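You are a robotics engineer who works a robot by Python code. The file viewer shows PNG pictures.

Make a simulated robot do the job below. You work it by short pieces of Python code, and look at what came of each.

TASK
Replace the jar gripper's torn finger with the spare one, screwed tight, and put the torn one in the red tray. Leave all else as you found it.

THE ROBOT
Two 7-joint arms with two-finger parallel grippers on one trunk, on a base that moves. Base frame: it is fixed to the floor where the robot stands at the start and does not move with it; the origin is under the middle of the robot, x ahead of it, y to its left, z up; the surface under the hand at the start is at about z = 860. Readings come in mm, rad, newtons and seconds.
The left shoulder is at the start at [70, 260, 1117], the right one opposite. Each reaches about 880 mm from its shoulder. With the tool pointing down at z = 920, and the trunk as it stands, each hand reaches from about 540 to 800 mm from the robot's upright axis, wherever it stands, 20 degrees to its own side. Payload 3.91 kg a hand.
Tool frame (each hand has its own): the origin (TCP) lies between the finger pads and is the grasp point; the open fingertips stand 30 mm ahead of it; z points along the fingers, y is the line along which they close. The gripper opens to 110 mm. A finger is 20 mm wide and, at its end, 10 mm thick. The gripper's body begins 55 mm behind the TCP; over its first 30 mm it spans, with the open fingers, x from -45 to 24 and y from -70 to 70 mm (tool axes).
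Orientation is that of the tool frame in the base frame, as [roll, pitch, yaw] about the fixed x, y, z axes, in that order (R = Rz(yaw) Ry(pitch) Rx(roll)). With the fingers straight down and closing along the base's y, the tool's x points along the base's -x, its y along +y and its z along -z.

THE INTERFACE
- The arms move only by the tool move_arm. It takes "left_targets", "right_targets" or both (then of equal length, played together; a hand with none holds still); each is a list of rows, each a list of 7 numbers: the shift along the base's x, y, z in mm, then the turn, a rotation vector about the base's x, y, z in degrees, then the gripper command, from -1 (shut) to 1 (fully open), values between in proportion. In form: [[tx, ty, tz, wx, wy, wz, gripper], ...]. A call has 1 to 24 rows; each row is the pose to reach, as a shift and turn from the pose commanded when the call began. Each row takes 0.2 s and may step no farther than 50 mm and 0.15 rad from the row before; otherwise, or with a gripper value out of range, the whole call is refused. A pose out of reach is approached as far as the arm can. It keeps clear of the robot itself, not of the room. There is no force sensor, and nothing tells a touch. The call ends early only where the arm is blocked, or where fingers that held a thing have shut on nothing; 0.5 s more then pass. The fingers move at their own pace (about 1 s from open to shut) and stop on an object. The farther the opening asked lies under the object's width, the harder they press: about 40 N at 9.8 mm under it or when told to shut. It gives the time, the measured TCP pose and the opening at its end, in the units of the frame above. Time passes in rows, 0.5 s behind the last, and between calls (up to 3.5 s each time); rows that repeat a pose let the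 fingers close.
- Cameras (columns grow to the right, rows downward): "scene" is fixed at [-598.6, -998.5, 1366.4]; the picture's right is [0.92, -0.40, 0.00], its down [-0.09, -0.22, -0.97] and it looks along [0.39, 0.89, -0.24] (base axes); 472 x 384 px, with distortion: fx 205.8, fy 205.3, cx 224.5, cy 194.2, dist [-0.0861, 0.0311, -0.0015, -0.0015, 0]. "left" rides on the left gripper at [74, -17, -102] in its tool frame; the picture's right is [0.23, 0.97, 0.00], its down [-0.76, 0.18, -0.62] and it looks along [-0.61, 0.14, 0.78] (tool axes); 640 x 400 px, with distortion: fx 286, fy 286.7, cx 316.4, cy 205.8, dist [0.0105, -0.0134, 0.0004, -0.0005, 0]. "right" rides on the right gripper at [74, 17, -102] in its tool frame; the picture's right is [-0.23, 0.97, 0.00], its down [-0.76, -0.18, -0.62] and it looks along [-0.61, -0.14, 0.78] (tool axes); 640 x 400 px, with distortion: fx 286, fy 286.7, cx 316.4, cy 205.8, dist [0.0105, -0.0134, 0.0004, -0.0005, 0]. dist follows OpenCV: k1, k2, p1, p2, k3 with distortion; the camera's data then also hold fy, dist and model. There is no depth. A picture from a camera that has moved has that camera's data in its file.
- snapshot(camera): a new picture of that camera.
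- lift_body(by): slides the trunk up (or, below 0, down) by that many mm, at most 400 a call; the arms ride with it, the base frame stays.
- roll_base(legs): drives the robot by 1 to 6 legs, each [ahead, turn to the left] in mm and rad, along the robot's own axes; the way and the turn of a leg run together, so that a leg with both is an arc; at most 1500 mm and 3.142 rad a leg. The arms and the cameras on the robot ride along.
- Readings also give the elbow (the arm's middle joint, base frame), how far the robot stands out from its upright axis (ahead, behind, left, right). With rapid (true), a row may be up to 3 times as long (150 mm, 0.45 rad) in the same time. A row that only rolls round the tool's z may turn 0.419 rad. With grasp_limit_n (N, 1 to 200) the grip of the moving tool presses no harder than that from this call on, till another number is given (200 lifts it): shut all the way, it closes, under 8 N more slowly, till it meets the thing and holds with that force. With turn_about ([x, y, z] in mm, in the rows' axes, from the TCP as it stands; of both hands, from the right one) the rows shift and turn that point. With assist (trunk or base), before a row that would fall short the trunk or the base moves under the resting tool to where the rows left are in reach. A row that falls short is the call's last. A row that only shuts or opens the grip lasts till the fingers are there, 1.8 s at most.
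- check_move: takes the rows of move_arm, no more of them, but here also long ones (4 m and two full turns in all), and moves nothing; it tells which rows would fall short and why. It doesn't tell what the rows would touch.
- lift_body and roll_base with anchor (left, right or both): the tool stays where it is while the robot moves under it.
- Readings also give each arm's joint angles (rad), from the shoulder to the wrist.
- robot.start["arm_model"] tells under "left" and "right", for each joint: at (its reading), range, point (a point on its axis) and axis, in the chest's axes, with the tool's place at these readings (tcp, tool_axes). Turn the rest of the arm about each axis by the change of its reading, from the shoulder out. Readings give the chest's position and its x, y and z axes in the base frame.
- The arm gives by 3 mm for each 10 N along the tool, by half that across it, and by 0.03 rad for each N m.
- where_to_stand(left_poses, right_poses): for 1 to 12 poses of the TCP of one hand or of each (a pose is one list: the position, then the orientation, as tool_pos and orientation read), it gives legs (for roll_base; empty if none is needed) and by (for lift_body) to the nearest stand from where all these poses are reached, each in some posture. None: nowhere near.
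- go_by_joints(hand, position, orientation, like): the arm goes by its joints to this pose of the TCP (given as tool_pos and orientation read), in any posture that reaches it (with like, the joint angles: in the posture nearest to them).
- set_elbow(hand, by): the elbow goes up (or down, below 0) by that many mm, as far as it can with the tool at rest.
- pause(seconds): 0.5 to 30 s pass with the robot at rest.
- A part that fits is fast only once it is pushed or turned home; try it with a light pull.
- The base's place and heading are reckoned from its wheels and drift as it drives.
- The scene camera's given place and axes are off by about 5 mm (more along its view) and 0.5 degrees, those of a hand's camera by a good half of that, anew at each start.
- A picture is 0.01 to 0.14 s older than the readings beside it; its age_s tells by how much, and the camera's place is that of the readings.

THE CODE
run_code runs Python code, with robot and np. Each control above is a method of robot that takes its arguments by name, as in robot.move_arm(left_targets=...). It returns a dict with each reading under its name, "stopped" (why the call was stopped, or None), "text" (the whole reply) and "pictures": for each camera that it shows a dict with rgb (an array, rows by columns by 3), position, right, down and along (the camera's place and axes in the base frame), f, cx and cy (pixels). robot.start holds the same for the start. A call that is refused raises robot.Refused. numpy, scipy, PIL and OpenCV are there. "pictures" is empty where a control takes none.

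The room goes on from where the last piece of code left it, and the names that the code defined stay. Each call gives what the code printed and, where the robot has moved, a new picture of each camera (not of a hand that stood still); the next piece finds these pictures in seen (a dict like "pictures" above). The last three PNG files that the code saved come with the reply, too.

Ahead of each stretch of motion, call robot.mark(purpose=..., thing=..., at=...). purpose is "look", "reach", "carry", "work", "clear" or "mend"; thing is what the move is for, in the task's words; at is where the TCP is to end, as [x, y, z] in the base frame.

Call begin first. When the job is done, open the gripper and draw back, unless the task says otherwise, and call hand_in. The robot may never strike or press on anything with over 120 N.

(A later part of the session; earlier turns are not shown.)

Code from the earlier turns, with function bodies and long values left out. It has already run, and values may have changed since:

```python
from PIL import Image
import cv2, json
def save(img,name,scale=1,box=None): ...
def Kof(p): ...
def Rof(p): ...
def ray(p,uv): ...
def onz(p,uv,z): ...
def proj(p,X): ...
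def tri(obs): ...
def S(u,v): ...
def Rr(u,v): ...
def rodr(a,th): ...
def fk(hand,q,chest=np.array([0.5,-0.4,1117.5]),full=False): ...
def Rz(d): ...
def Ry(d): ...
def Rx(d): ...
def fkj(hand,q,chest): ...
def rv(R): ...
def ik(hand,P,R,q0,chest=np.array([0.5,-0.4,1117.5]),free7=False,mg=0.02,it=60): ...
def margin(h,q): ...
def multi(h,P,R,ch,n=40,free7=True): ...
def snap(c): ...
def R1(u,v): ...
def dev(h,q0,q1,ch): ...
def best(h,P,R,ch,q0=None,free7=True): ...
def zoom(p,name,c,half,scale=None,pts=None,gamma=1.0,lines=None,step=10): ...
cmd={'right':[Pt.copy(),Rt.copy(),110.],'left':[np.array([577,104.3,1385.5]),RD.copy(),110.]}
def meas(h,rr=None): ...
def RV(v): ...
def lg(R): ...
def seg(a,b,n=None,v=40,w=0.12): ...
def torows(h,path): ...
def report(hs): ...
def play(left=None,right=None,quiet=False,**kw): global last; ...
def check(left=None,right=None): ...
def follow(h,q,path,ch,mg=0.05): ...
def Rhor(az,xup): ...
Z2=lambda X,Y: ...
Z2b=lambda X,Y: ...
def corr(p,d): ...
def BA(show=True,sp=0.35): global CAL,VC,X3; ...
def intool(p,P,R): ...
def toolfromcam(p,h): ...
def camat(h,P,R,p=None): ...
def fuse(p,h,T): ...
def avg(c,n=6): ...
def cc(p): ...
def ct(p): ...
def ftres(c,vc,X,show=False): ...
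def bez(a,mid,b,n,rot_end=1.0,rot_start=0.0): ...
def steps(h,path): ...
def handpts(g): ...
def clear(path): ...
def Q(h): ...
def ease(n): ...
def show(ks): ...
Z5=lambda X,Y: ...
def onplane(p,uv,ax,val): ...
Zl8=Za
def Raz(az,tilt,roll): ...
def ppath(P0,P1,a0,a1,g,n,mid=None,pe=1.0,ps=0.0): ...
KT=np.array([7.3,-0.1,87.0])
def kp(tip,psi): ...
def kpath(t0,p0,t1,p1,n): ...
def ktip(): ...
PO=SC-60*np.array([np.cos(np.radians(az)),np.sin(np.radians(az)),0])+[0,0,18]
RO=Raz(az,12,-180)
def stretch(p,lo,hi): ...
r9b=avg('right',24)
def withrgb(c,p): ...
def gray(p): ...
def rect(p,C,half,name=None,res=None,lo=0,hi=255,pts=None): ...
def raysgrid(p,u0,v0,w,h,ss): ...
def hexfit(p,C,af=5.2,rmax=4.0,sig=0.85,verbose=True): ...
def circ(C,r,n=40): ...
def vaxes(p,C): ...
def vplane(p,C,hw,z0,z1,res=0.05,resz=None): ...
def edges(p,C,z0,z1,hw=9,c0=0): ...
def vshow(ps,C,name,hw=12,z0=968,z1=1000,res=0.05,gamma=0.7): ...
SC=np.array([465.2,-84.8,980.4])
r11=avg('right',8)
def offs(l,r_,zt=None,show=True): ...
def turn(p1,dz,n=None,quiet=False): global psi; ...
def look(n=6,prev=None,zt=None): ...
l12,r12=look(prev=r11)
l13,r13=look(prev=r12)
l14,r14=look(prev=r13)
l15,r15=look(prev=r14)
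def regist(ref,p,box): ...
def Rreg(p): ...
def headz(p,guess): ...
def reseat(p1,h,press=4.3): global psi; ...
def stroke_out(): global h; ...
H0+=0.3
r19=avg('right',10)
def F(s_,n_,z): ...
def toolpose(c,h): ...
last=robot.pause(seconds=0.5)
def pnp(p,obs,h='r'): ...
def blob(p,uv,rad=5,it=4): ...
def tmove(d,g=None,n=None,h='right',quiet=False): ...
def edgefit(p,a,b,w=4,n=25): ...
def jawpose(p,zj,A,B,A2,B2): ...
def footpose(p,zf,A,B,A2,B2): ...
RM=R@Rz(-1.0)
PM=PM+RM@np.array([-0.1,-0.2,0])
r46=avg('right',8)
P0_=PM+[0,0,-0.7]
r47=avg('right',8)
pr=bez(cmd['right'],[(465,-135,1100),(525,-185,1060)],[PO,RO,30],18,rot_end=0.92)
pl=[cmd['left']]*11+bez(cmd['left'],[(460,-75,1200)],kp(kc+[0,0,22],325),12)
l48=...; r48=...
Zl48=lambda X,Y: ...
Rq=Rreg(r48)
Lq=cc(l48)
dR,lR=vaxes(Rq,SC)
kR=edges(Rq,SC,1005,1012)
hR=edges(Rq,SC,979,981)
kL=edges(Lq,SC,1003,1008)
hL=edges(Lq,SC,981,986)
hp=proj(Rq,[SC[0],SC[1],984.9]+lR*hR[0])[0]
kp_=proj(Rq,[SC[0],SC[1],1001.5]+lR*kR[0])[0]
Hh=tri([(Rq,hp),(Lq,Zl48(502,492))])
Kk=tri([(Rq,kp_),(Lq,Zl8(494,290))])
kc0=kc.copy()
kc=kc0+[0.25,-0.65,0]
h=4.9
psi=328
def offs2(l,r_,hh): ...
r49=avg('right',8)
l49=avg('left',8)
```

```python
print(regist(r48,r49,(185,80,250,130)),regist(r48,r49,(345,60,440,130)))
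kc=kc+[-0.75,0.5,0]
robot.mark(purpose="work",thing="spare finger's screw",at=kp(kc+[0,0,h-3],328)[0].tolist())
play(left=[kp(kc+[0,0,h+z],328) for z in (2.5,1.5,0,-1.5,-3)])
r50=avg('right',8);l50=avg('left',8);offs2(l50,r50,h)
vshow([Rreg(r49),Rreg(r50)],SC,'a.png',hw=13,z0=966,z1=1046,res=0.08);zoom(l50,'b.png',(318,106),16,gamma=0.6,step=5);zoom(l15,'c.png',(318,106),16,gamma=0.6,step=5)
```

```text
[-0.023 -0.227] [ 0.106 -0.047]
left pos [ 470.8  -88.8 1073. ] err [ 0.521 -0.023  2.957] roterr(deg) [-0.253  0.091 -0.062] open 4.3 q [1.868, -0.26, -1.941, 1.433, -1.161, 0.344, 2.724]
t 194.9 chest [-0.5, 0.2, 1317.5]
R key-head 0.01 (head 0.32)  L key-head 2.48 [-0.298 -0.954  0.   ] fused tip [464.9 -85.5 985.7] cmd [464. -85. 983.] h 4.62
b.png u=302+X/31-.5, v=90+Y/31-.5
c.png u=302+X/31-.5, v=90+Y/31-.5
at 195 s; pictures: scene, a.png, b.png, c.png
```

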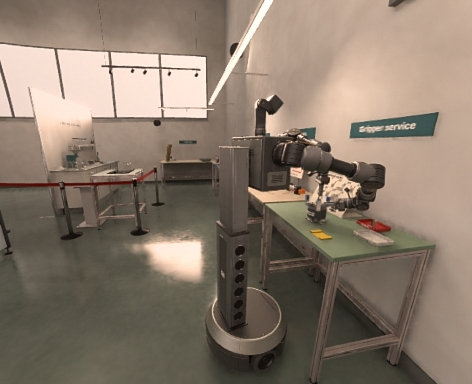

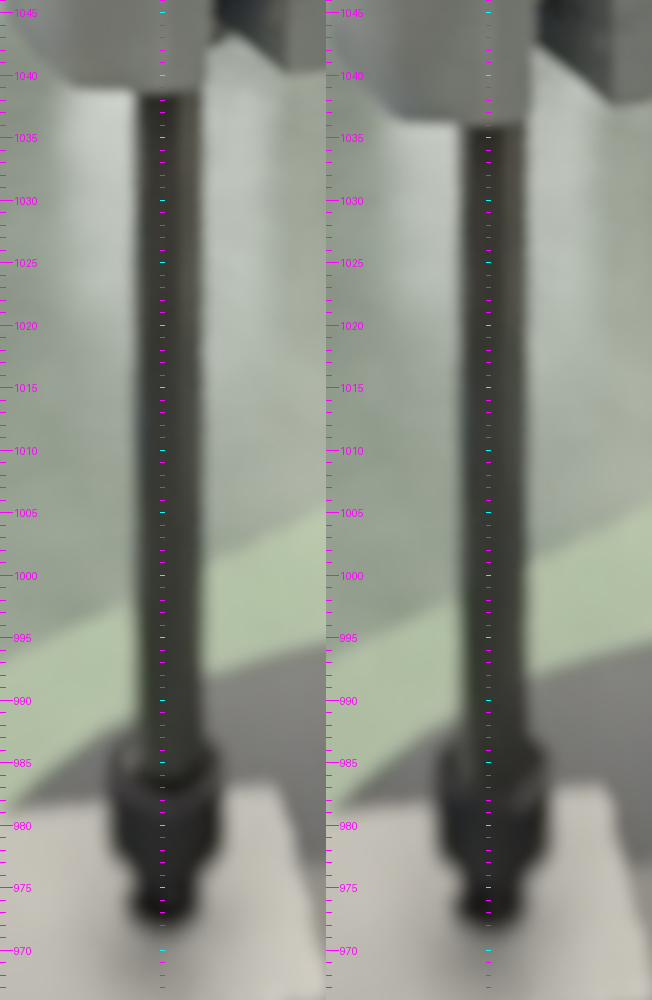

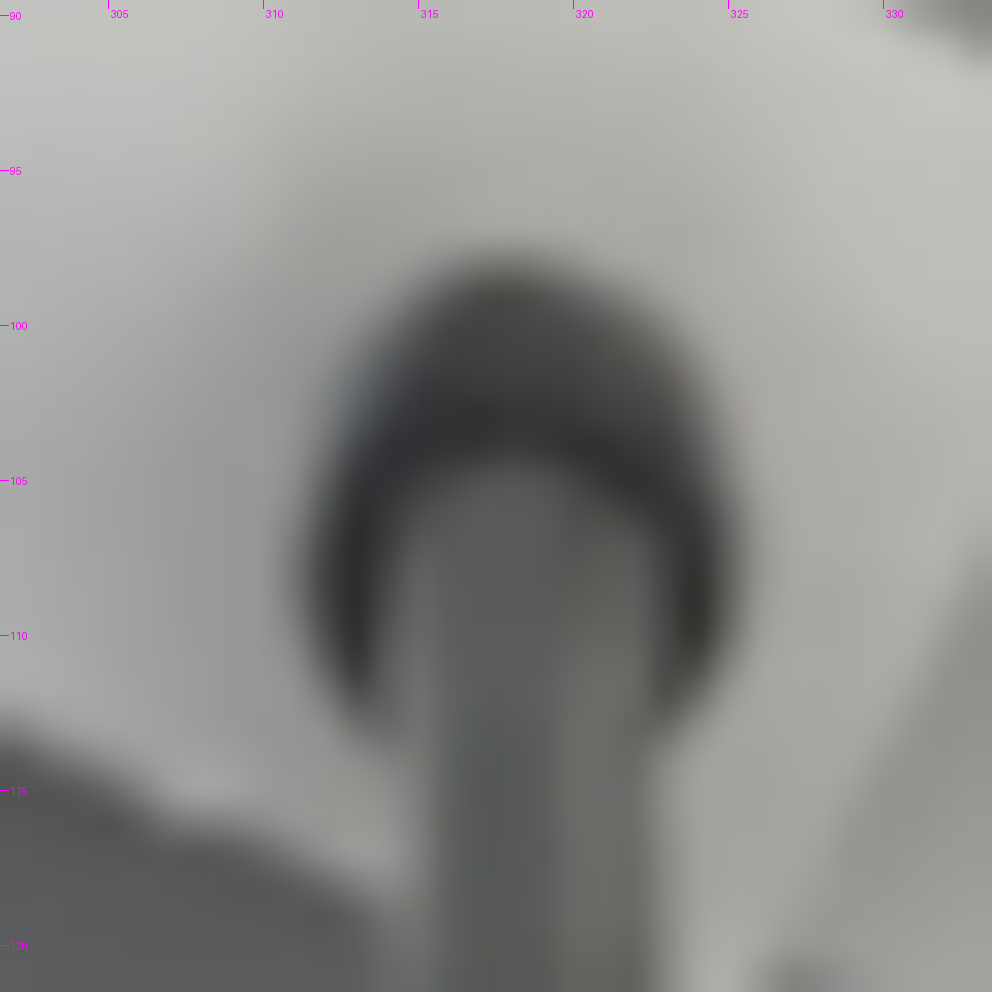

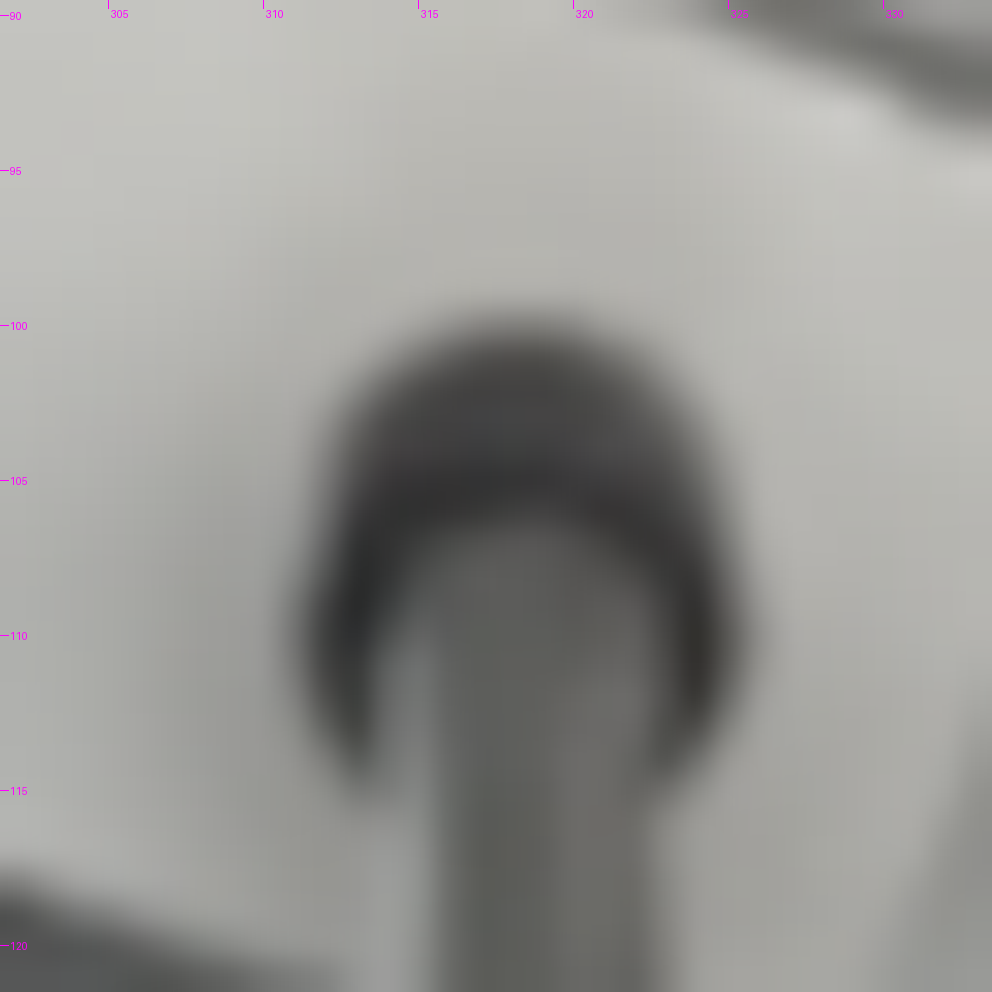

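```python
kc=(kc+kc0)/2
turn(262,h-3.2,n=14)
r51=avg('right',8);l51=avg('left',8);offs2(l51,r51,h)
vshow([Rreg(r50),Rreg(r51)],SC,'a.png',hw=13,z0=966,z1=1000,res=0.04);zoom(l51,'b.png',(318,106),16,gamma=0.6,step=5)
```

```text
left pos [ 464.   -93.6 1072.4] err [ 0.631 -1.439  2.557] roterr(deg) [ 0.158 -0.114  0.334] open 4.3 q [1.962, -0.304, -2.068, 1.484, -0.984, 0.421, 1.684]
t 198.2 chest [-0.8, 0.2, 1317.3]
R key-head -0.12 (head 0.46)  L key-head -0.02 [-0.991 -0.134  0.   ] fused tip [465.  -85.4 985.6] cmd [464.3 -84.9 982.8] h 4.42
b.png u=302+X/31-.5, v=90+Y/31-.5
at 198 s; pictures: scene, left, a.png, b.png
```

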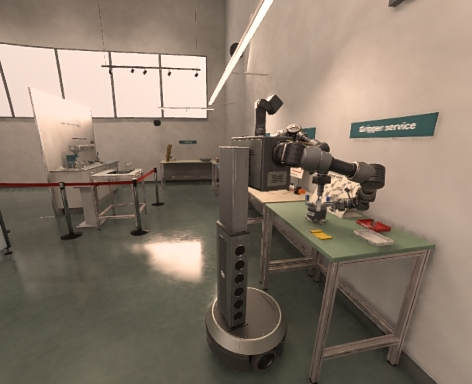

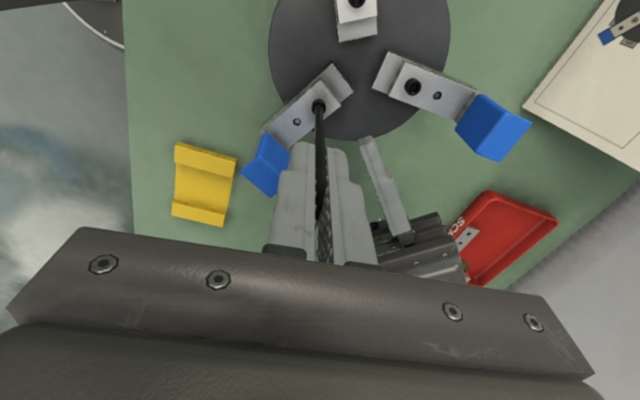

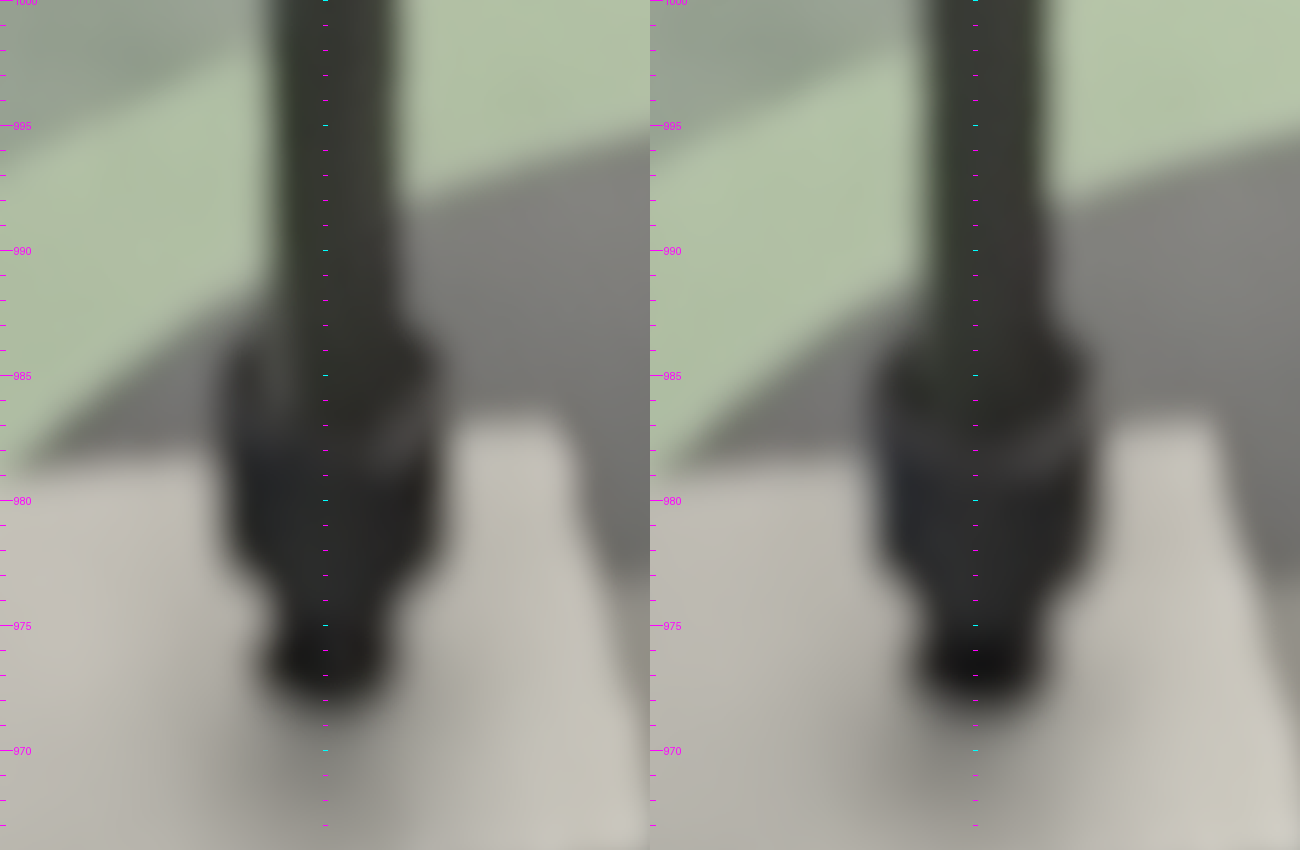

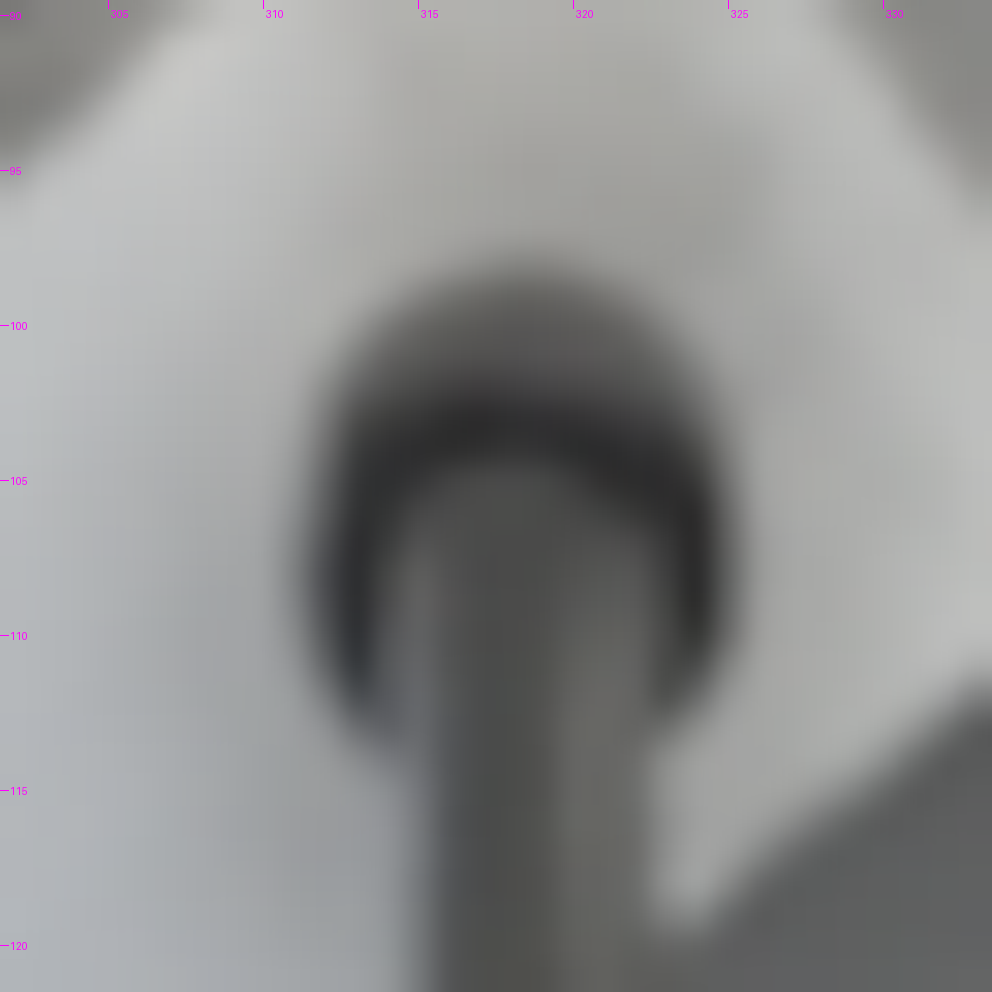

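```python
turn(20,h-0.8-3.2,n=34)
r52=avg('right',8);l52=avg('left',8);offs2(l52,r52,h-0.8)
vshow([Rreg(r51),Rreg(r52)],SC,'a.png',hw=13,z0=966,z1=1000,res=0.04);zoom(l52,'b.png',(318,106),16,gamma=0.6,step=5)
```

```text
left pos [ 471.5  -83.2 1069.6] err [ 0.389 -0.872  0.557] roterr(deg) [ 0.164 -0.184 -0.199] open 4.3 q [1.99, -0.295, -2.133, 1.508, -0.902, 0.435, -2.529]
t 205.8 chest [0.7, 0.2, 1317.4]
R key-head 0.00 (head 0.32)  L key-head -0.21 [ 0.565 -0.825  0.   ] fused tip [464.7 -85.  982.4] cmd [464.3 -84.9 982. ] h 4.14
b.png u=302+X/31-.5, v=90+Y/31-.5
at 206 s; pictures: scene, left, a.png, b.png
```

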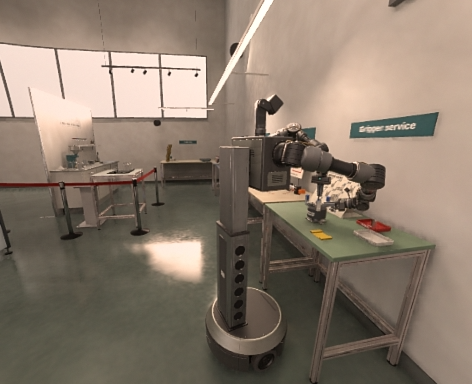

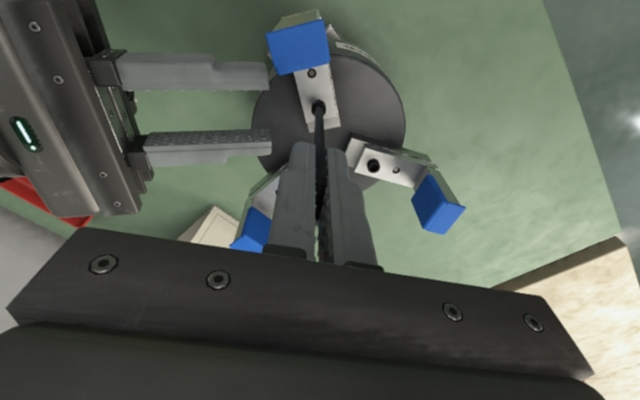

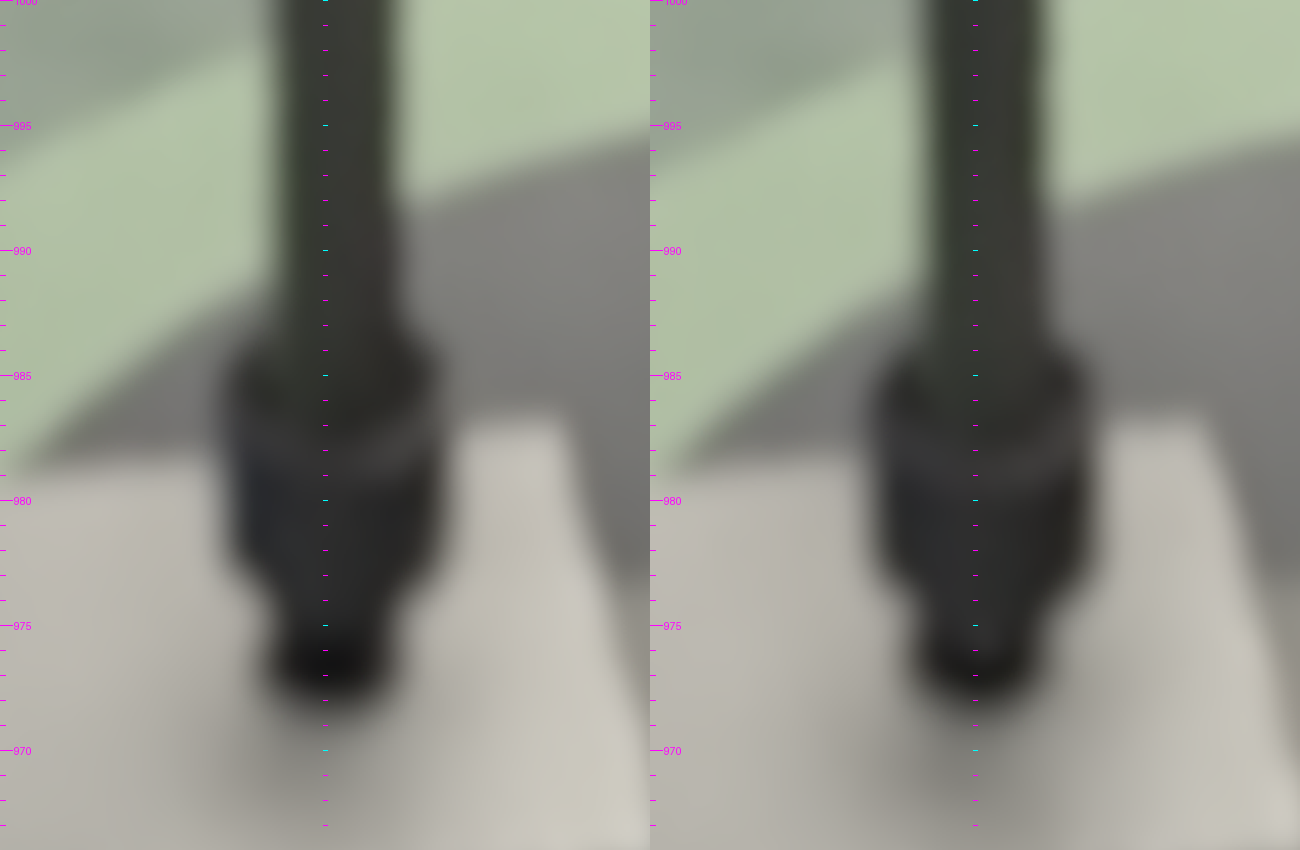

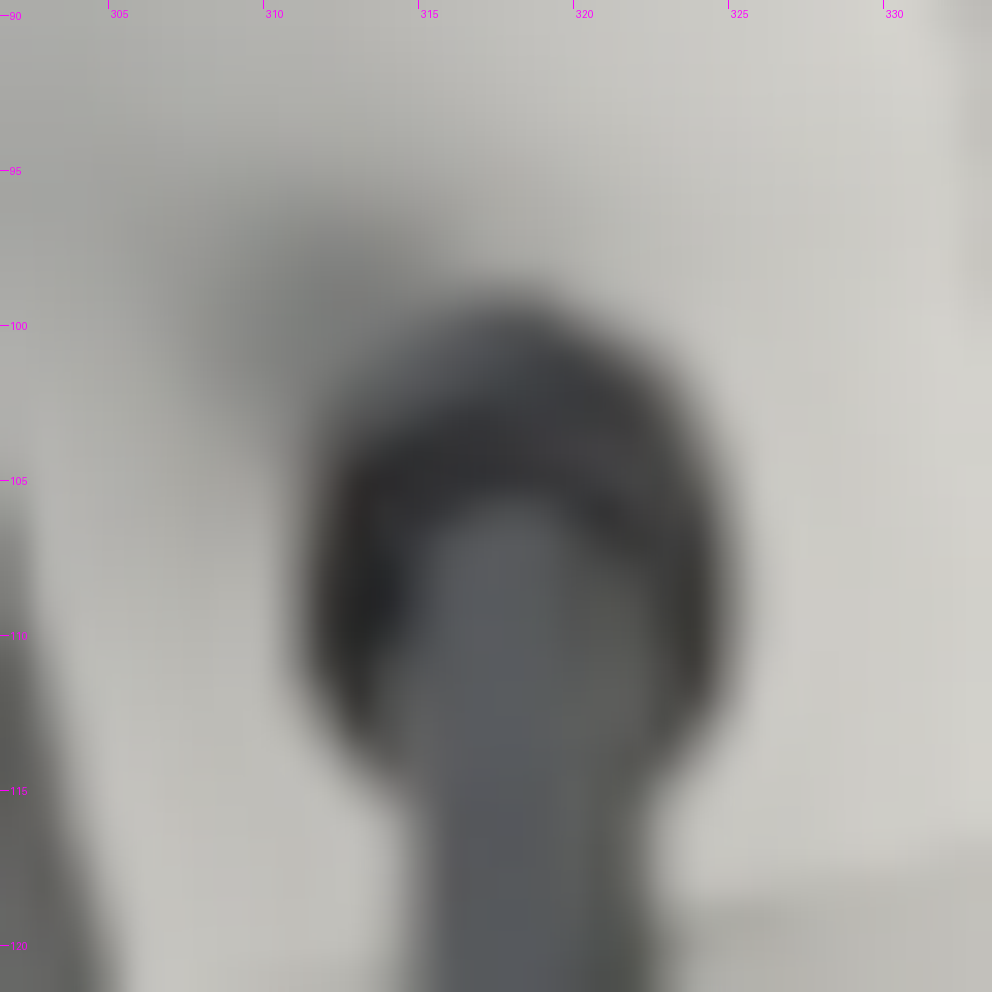

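```python
h=4.45
def stroke_in(p1=20):
    global h
    dh=(psi-p1-5)/360;ok=turn(p1,h-dh-4.2,quiet=True);h-=dh;p=avg('right',6);hn=headz(p,h)-H0;P,R=meas('left')
    print('stroke: h expected',round(h,2),'seen',round(hn+0.3,2),'tip',(P+R@KT).round(1),'err',(P+R@KT-ktip()).round(1),np.degrees(lg(R@cmd['left'][1].T)).round(2),'open',last['left_opening'],last['left_joint angles'])
    return ok and abs(hn+0.3-h)<0.45 and last['left_opening']<5,p
robot.mark(purpose="work",thing="spare finger's screw",at=kp(kc+[0,0,h-5],20)[0].tolist())
for i in range(2):
    if not reseat(325,h): break
    ok,p=stroke_in()
    if not ok: break
r53=p;vshow([Rreg(r52),Rreg(r53)],SC,'a.png',hw=13,z0=966,z1=1000,res=0.04)
```

```text
reseat err [ 0.9 -1.5 -1.1] open 4.3 [2.618, -0.349]
stroke: h expected 3.62 seen 3.42 tip [464.8 -85.8 980.8] err [ 0.6 -0.8  0.2] [-0.19 -0.25 -0.2 ] open 4.3 [1.976, -0.286, -2.115, 1.504, -0.927, 0.424, -2.545]
 reseat err [0.6 0.6 0.1] open 4.3 [2.793, -0.349]
stroke: h expected 2.78 seen 2.44 tip [464.8 -84.6 979.7] err [ 0.5  0.4 -0. ] [-0.1  -0.16  0.09] open 4.3 [1.963, -0.284, -2.103, 1.501, -0.946, 0.414, -2.546]
at 234 s; pictures: scene, a.png
```

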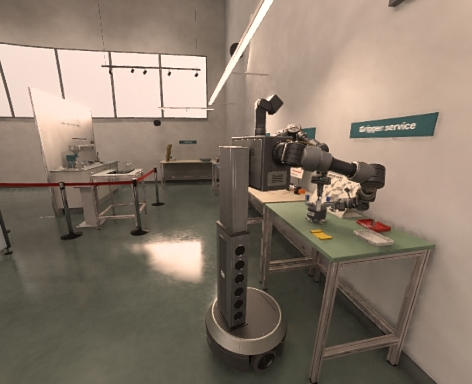

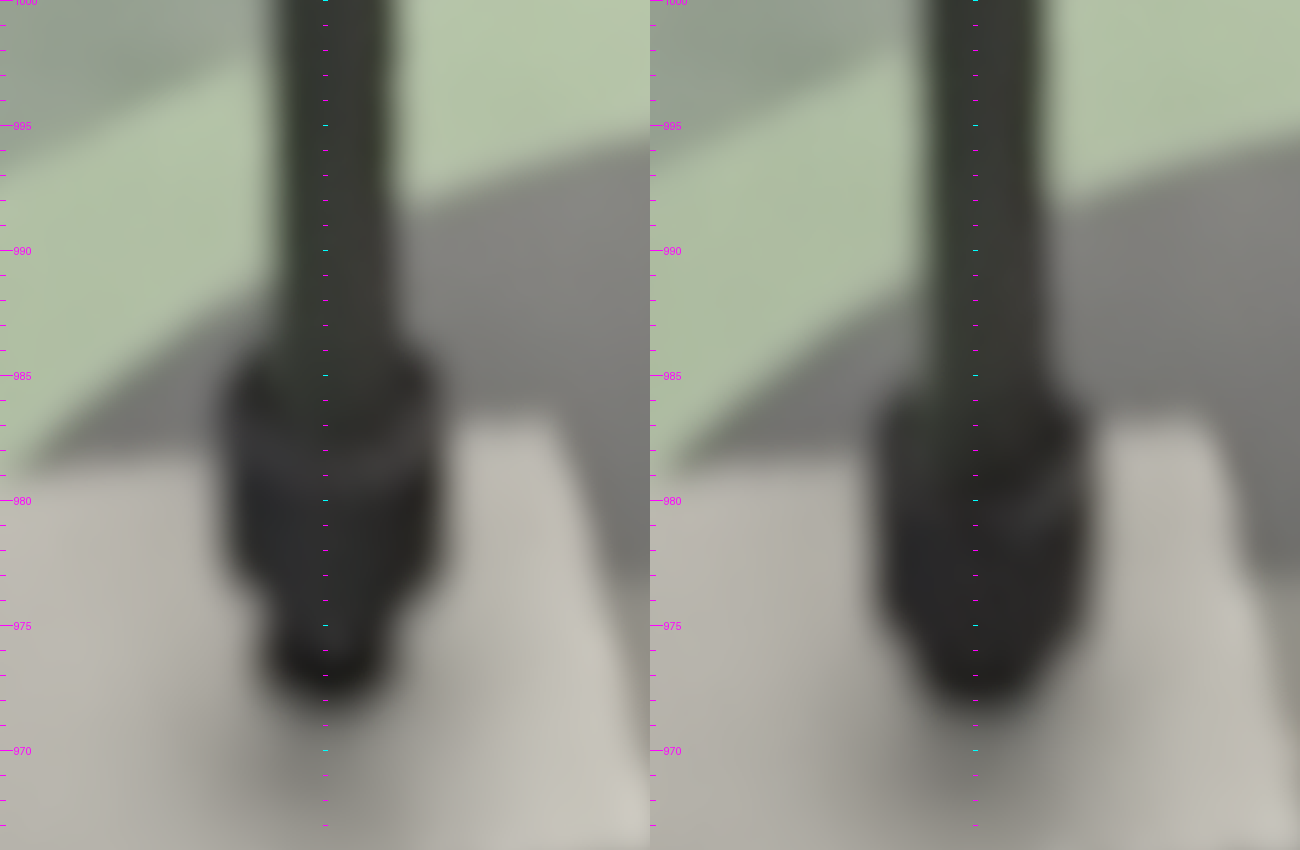

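```python
h=2.6;H0-=0.3
for i in range(2):
    if not reseat(325,h): break
    ok,p=stroke_in()
    if not ok: break
r54=p;vshow([Rreg(r15),Rreg(r54),Rreg(r13)],SC,'a.png',hw=11,z0=966,z1=992,res=0.05)
```

```text
reseat err [ 1.4 -0.5  0.8] open 4.3 [2.793, -0.349]
stroke: h expected 1.77 seen 1.56 tip [465.  -84.  980.8] err [0.7 0.9 2.1] [-0.1  -0.16 -0.31] open 4.3 [2.002, -0.304, -2.162, 1.513, -0.862, 0.447, -2.513]
 reseat err [ 0.8 -0.2  1.2] open 4.3 [2.793, -0.349]
stroke: h expected 0.93 seen 0.7 tip [465.3 -85.5 978.6] err [ 1.  -0.6  0.7] [-0.18  0.06 -0.26] open 4.3 [1.979, -0.291, -2.135, 1.503, -0.904, 0.435, -2.539]
at 262 s; pictures: scene, a.png
```

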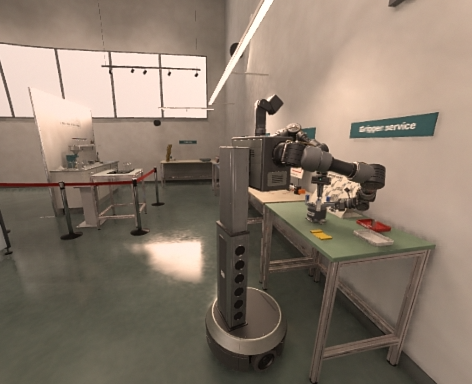

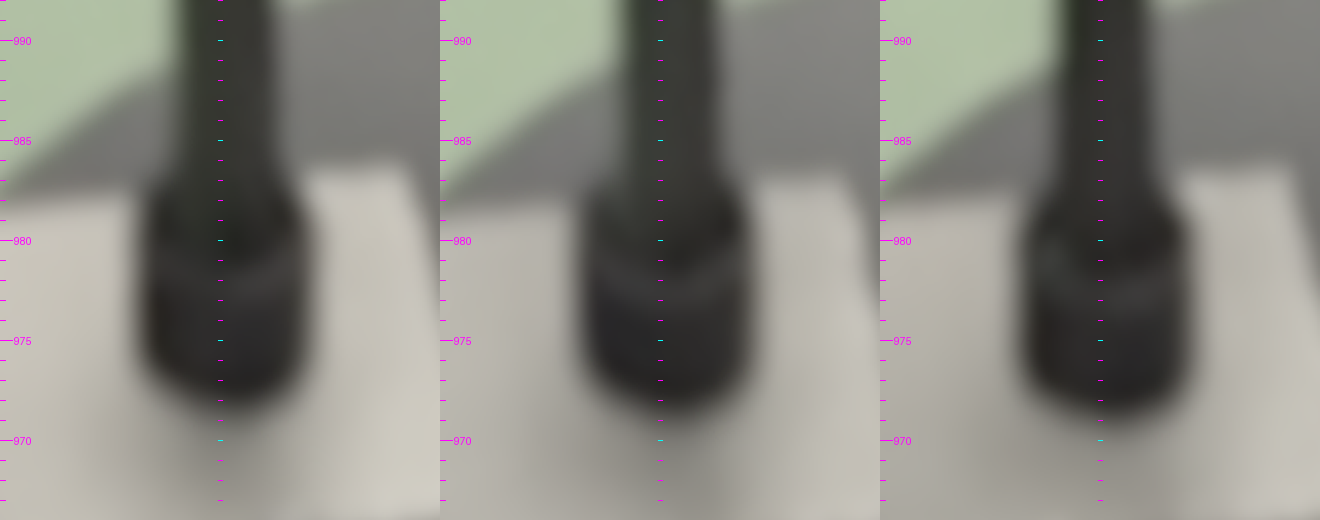

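```python
h=0.75
def tstep(p1,n=None):
    global h,rT,lT
    h=max(0,h-(psi-p1)/360);ok=turn(p1,h-4.6,n=n,quiet=True);lT=avg('left',4);rT=avg('right',4);P,R=lT['T'];e=np.degrees(lg(R@cmd['left'][1].T))
    print('psi',p1,'lag',e.round(2),'tip',(P+R@KT).round(1),'open',last['left_opening'],'h seen',round(headz(rT,0)-H0+0.3,2))
    return ok,e[2],last['left_opening']
if reseat(325,h):
    for p1 in [230]+list(range(205,20,-25)):
        ok,lag,op=tstep(p1)
        if not ok or lag>0.55 or abs(op-4.3)>0.25: break
vshow([Rreg(r54),Rreg(rT),Rreg(r13)],SC,'a.png',hw=11,z0=966,z1=992,res=0.05);zoom(lT,'b.png',(320,170),90)
```

```text
reseat err [ 1.  -0.7  0.8] open 4.3 [2.618, -0.349]
psi 230 lag [ 0.13 -0.31 -0.22] tip [464.4 -84.6 978.5] open 4.3 h seen 0.05
psi 205 lag [ 0.13 -0.38 -0.2 ] tip [465.1 -84.1 978.1] open 4.3 h seen 0.11
psi 180 lag [ 0.23 -0.02 -0.29] tip [465.3 -84.6 978.7] open 4.3 h seen 0.22
psi 155 lag [ 0.07 -0.2   0.2 ] tip [466.1 -84.1 977.7] open 4.3 h seen 0.15
psi 130 lag [-0.04 -0.19 -0.32] tip [465.1 -85.1 978.1] open 4.3 h seen 0.09
psi 105 lag [-0.2  -0.09 -0.21] tip [464.8 -85.  978.1] open 4.3 h seen 0.05
psi 80 lag [-0.2  -0.25 -0.04] tip [464.9 -84.  978. ] open 4.3 h seen 0.07
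psi 55 lag [-0.   -0.19  0.  ] tip [465.1 -84.9 978.2] open 4.3 h seen -0.16
psi 30 lag [ 0.18 -0.1   0.07] tip [465.7 -84.6 977.5] open 4.3 h seen -0.32
b.png u=230+X/5-.5, v=80+Y/5-.5
at 279 s; pictures: scene, left, a.png, b.png
```

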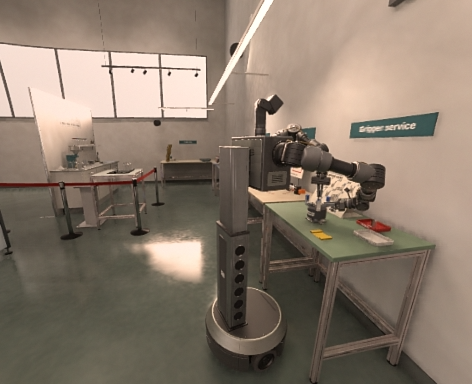

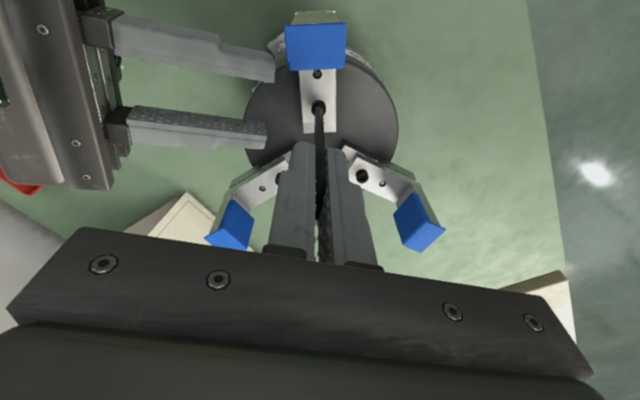

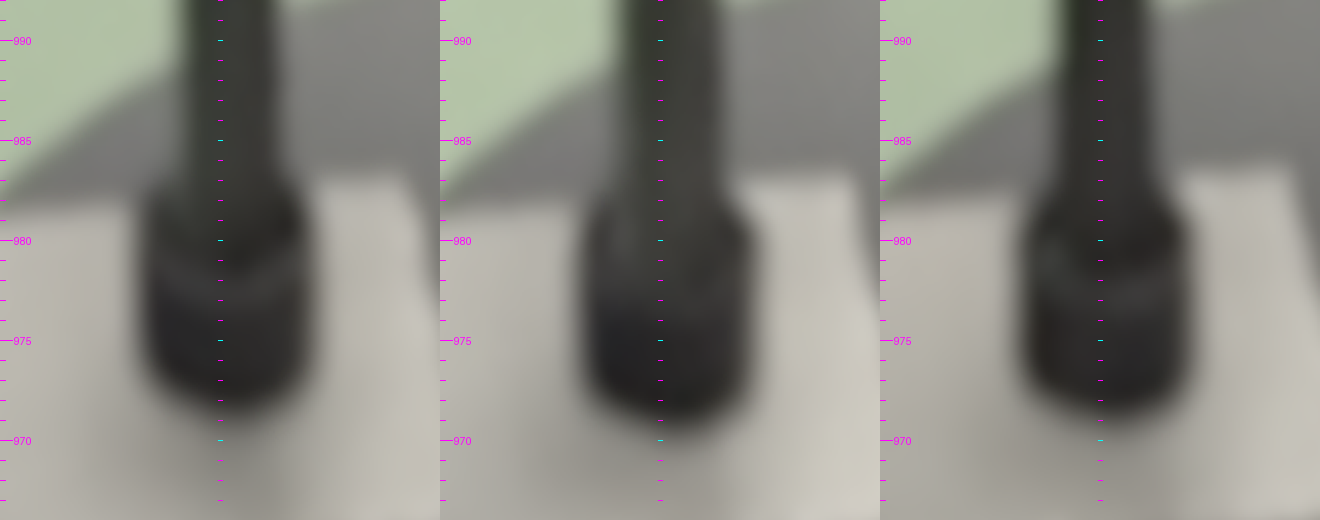

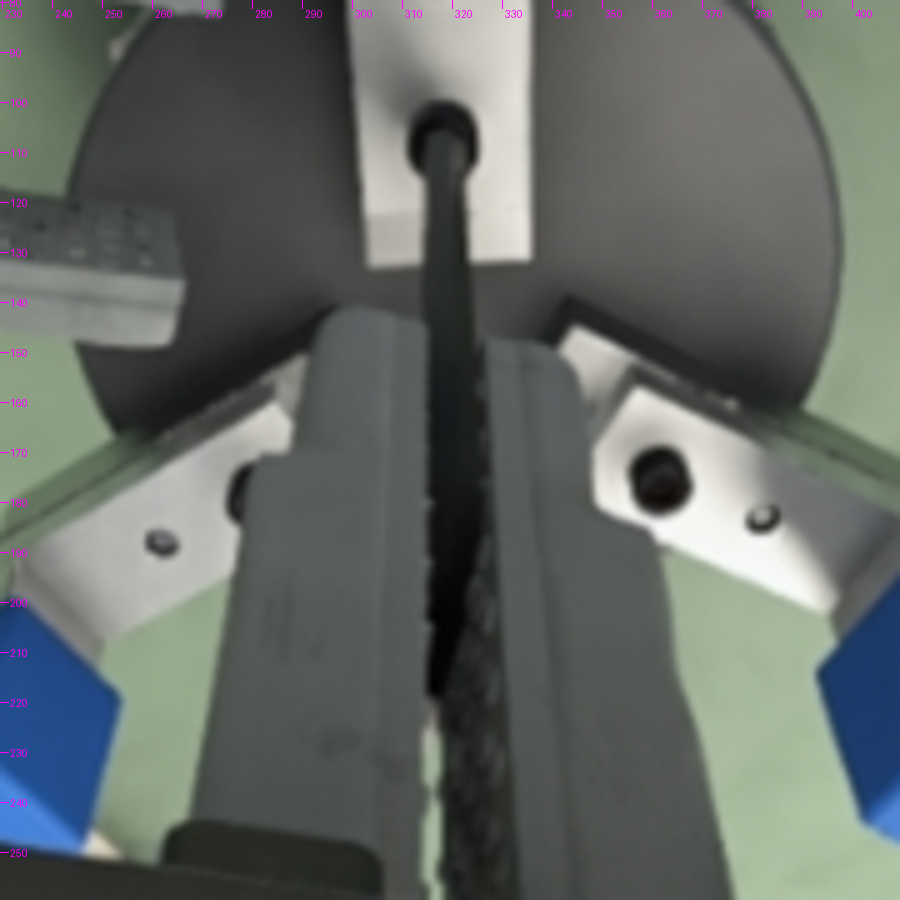

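```python
r55=rT;l55=lT
for p1 in (18,6):
    ok,lag,op=tstep(p1)
    if not ok or lag>0.55 or abs(op-4.3)>0.25: break
print(last['left_joint angles'])
vshow([Rreg(r55),Rreg(rT),Rreg(r11)],SC,'a.png',hw=11,z0=966,z1=992,res=0.05);zoom(lT,'b.png',(320,170),90)
```

```text
psi 18 lag [ 0.19 -0.03  0.06] tip [465.8 -85.4 977.4] open 4.3 h seen -0.09
psi 6 lag [-0.08 -0.21  0.19] tip [465.2 -84.9 978.1] open 4.3 h seen -0.1
[2.011, -0.318, -2.189, 1.508, -0.829, 0.456, -2.738]
b.png u=230+X/5-.5, v=80+Y/5-.5
at 281 s; pictures: scene, left, a.png, b.png
```

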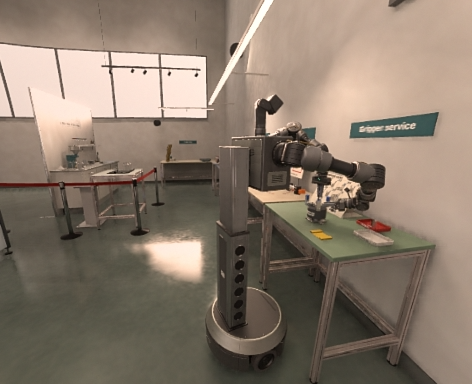

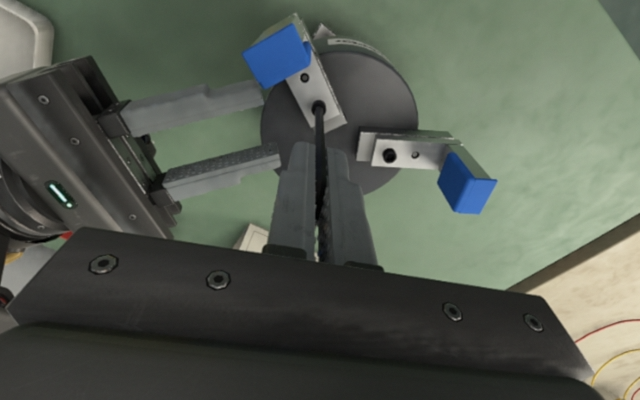

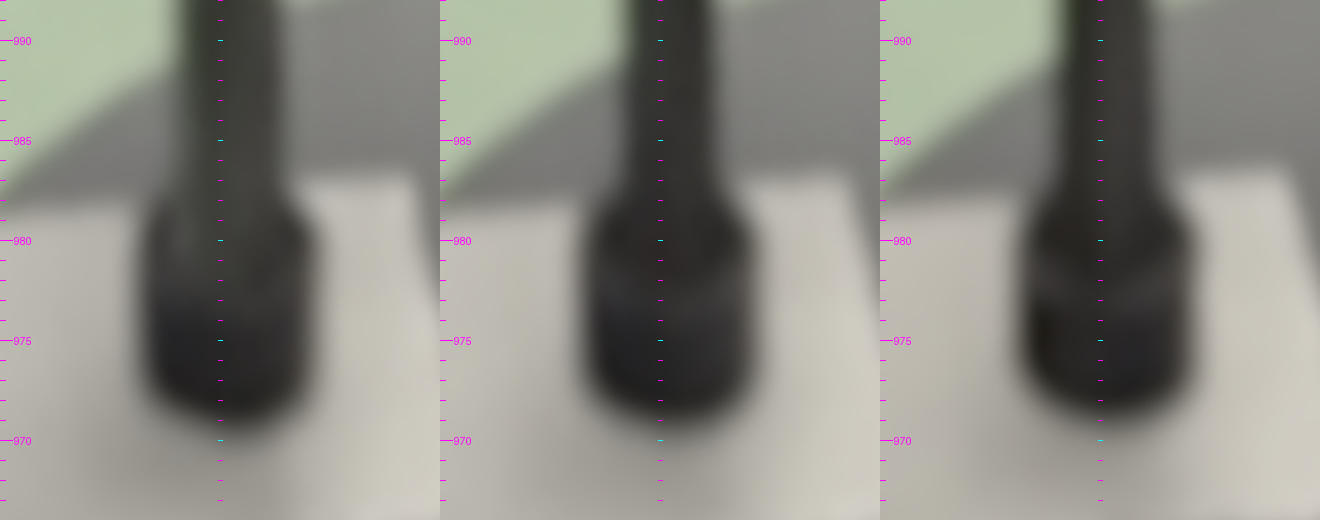

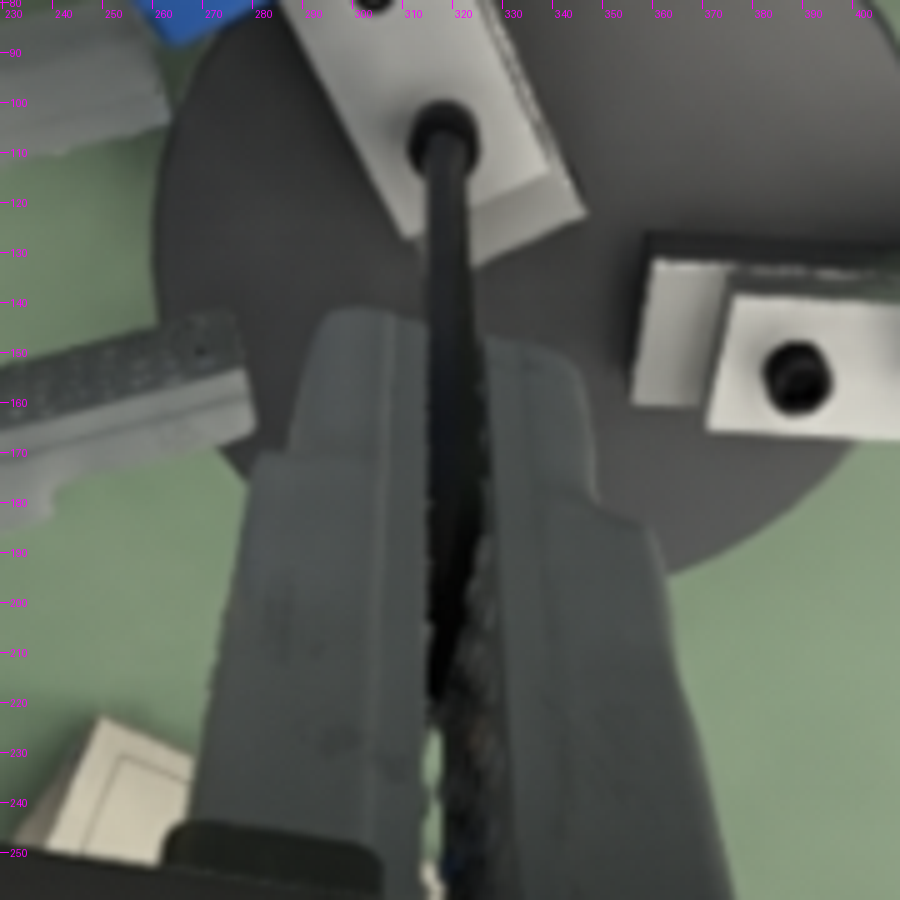

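```python
r56=rT;l56=lT;h=0
def fkyaw():
    P,R=fk('left',Q('left'));R=np.array(last['chest axes']).T@R;return round(float(np.degrees(lg(R@cmd['left'][1].T))[2]),2)
print('fk lag',fkyaw());LOG={}
if reseat(131,h):
    print('fk lag',fkyaw())
    for p1 in (116,104,92,80):
        ok,lag,op=tstep(p1);LOG[p1]=(lT,rT);print('   fk lag',fkyaw(),'key in hand',regist(l55,lT,(308,150,332,235)))
        if not ok or lag>0.55 or abs(op-4.3)>0.25: break
vshow([Rreg(r56),Rreg(rT),Rreg(r14)],SC,'a.png',hw=11,z0=966,z1=992,res=0.05);zoom(lT,'b.png',(320,170),90)
```

```text
fk lag 0.05
 reseat err [0.5 0.1 0.5] open 4.3 [2.443, -3.665]
fk lag -0.13
psi 116 lag [-0.09 -0.41  0.17] tip [464.9 -83.7 978.6] open 4.3 h seen -0.08
   fk lag 0.26 key in hand [-0.021  0.314]
psi 104 lag [ 0.05 -0.31  0.46] tip [465.3 -83.9 978.1] open 4.3 h seen -0.14
   fk lag 0.46 key in hand [-0.119  0.742]
psi 92 lag [ 0.09 -0.33  0.61] tip [465.  -84.7 977.8] open 4.3 h seen -0.06
   fk lag 0.5 key in hand [-0.01   1.675]
b.png u=230+X/5-.5, v=80+Y/5-.5
at 287 s; pictures: scene, left, a.png, b.png
```

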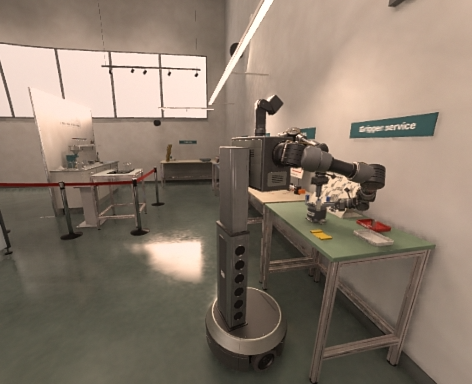

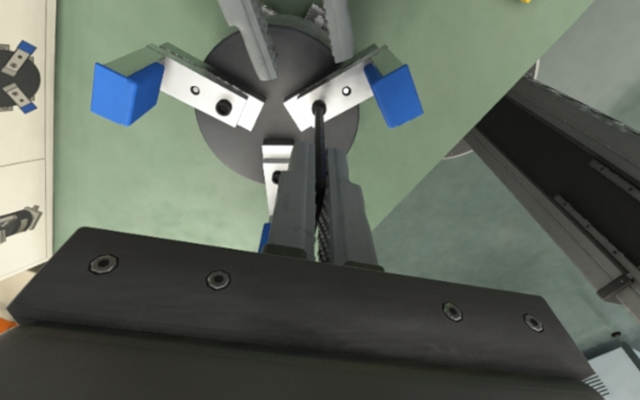

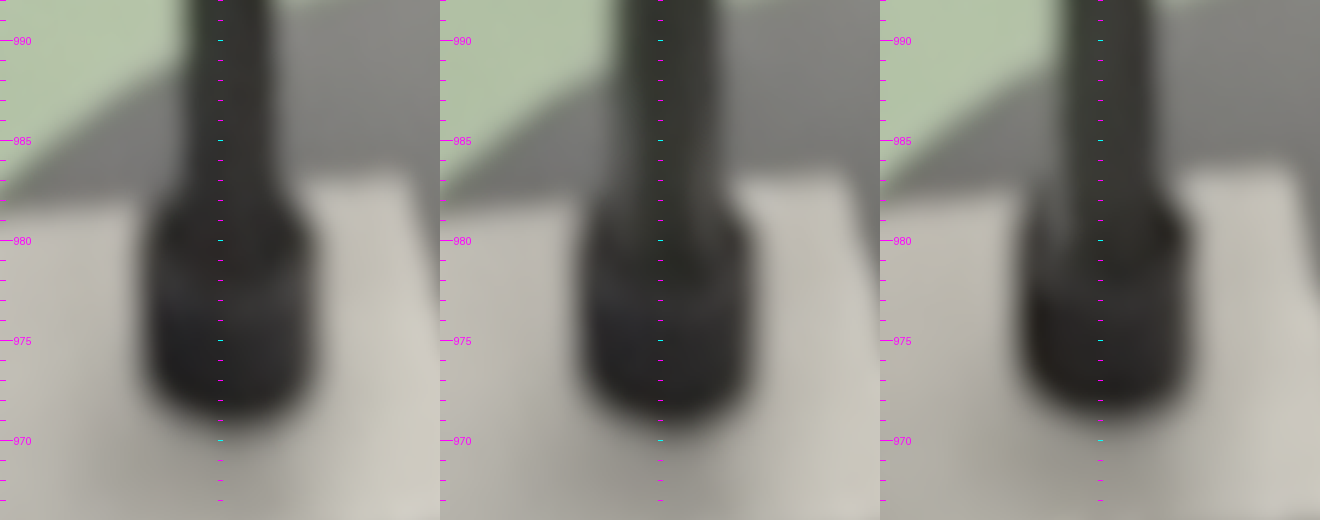

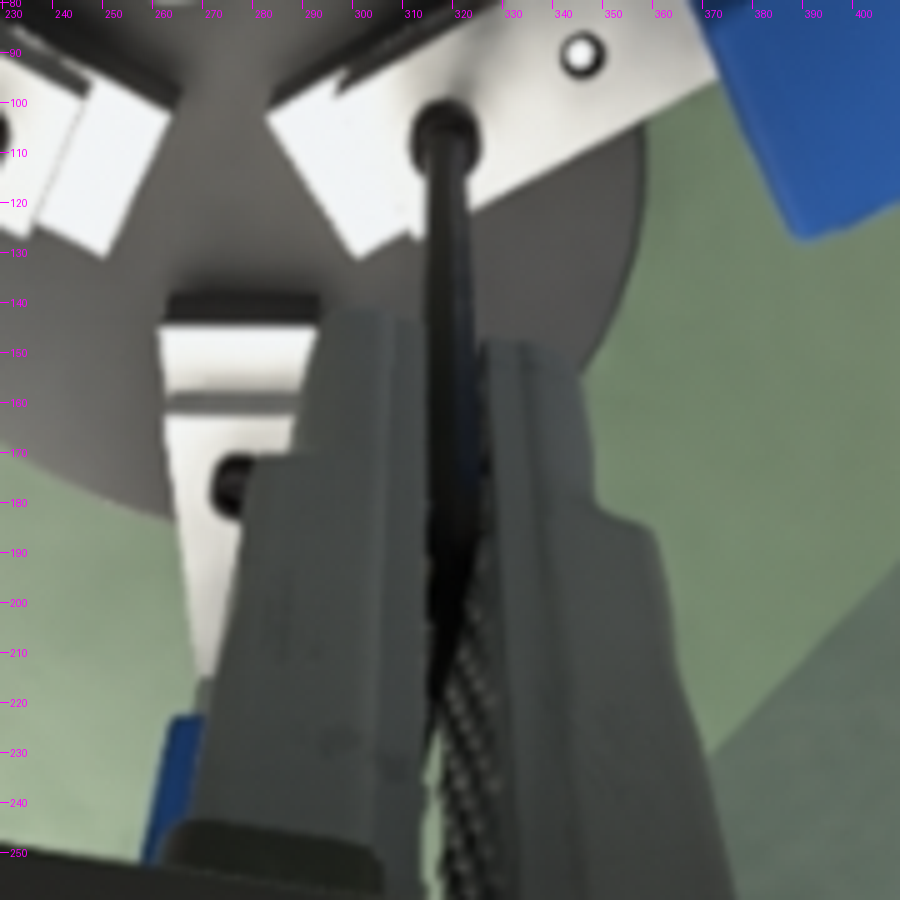

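```python
for p1 in (86,80,74):
    ok,lag,op=tstep(p1,2);LOG[p1]=(lT,rT);f=fkyaw();print('   fk lag',f)
    if not ok or (lag+f)/2>0.95 or abs(op-4.3)>0.25: break
def strip(ls,name,box=(296,95,340,255),sc=6,gamma=0.6):
    ims=[cv2.resize((255*(np.clip(l['rgb'],0,255)/255)**gamma).astype(np.uint8)[box[1]:box[3],box[0]:box[2]],None,fx=sc,fy=sc,interpolation=cv2.INTER_CUBIC) for l in ls];Image.fromarray(np.hstack(ims)).save(name)
strip([LOG[k][0] for k in sorted(LOG,reverse=True)],'a.png',sc=5)
```

```text
psi 86 lag [ 0.09 -0.4   0.82] tip [465.9 -83.9 977.3] open 4.4 h seen -0.11
   fk lag 0.65
psi 80 lag [-0.06 -0.42  1.13] tip [466.5 -84.  977.1] open 4.4 h seen -0.09
   fk lag 1.09
at 288 s; pictures: scene, left, a.png
```

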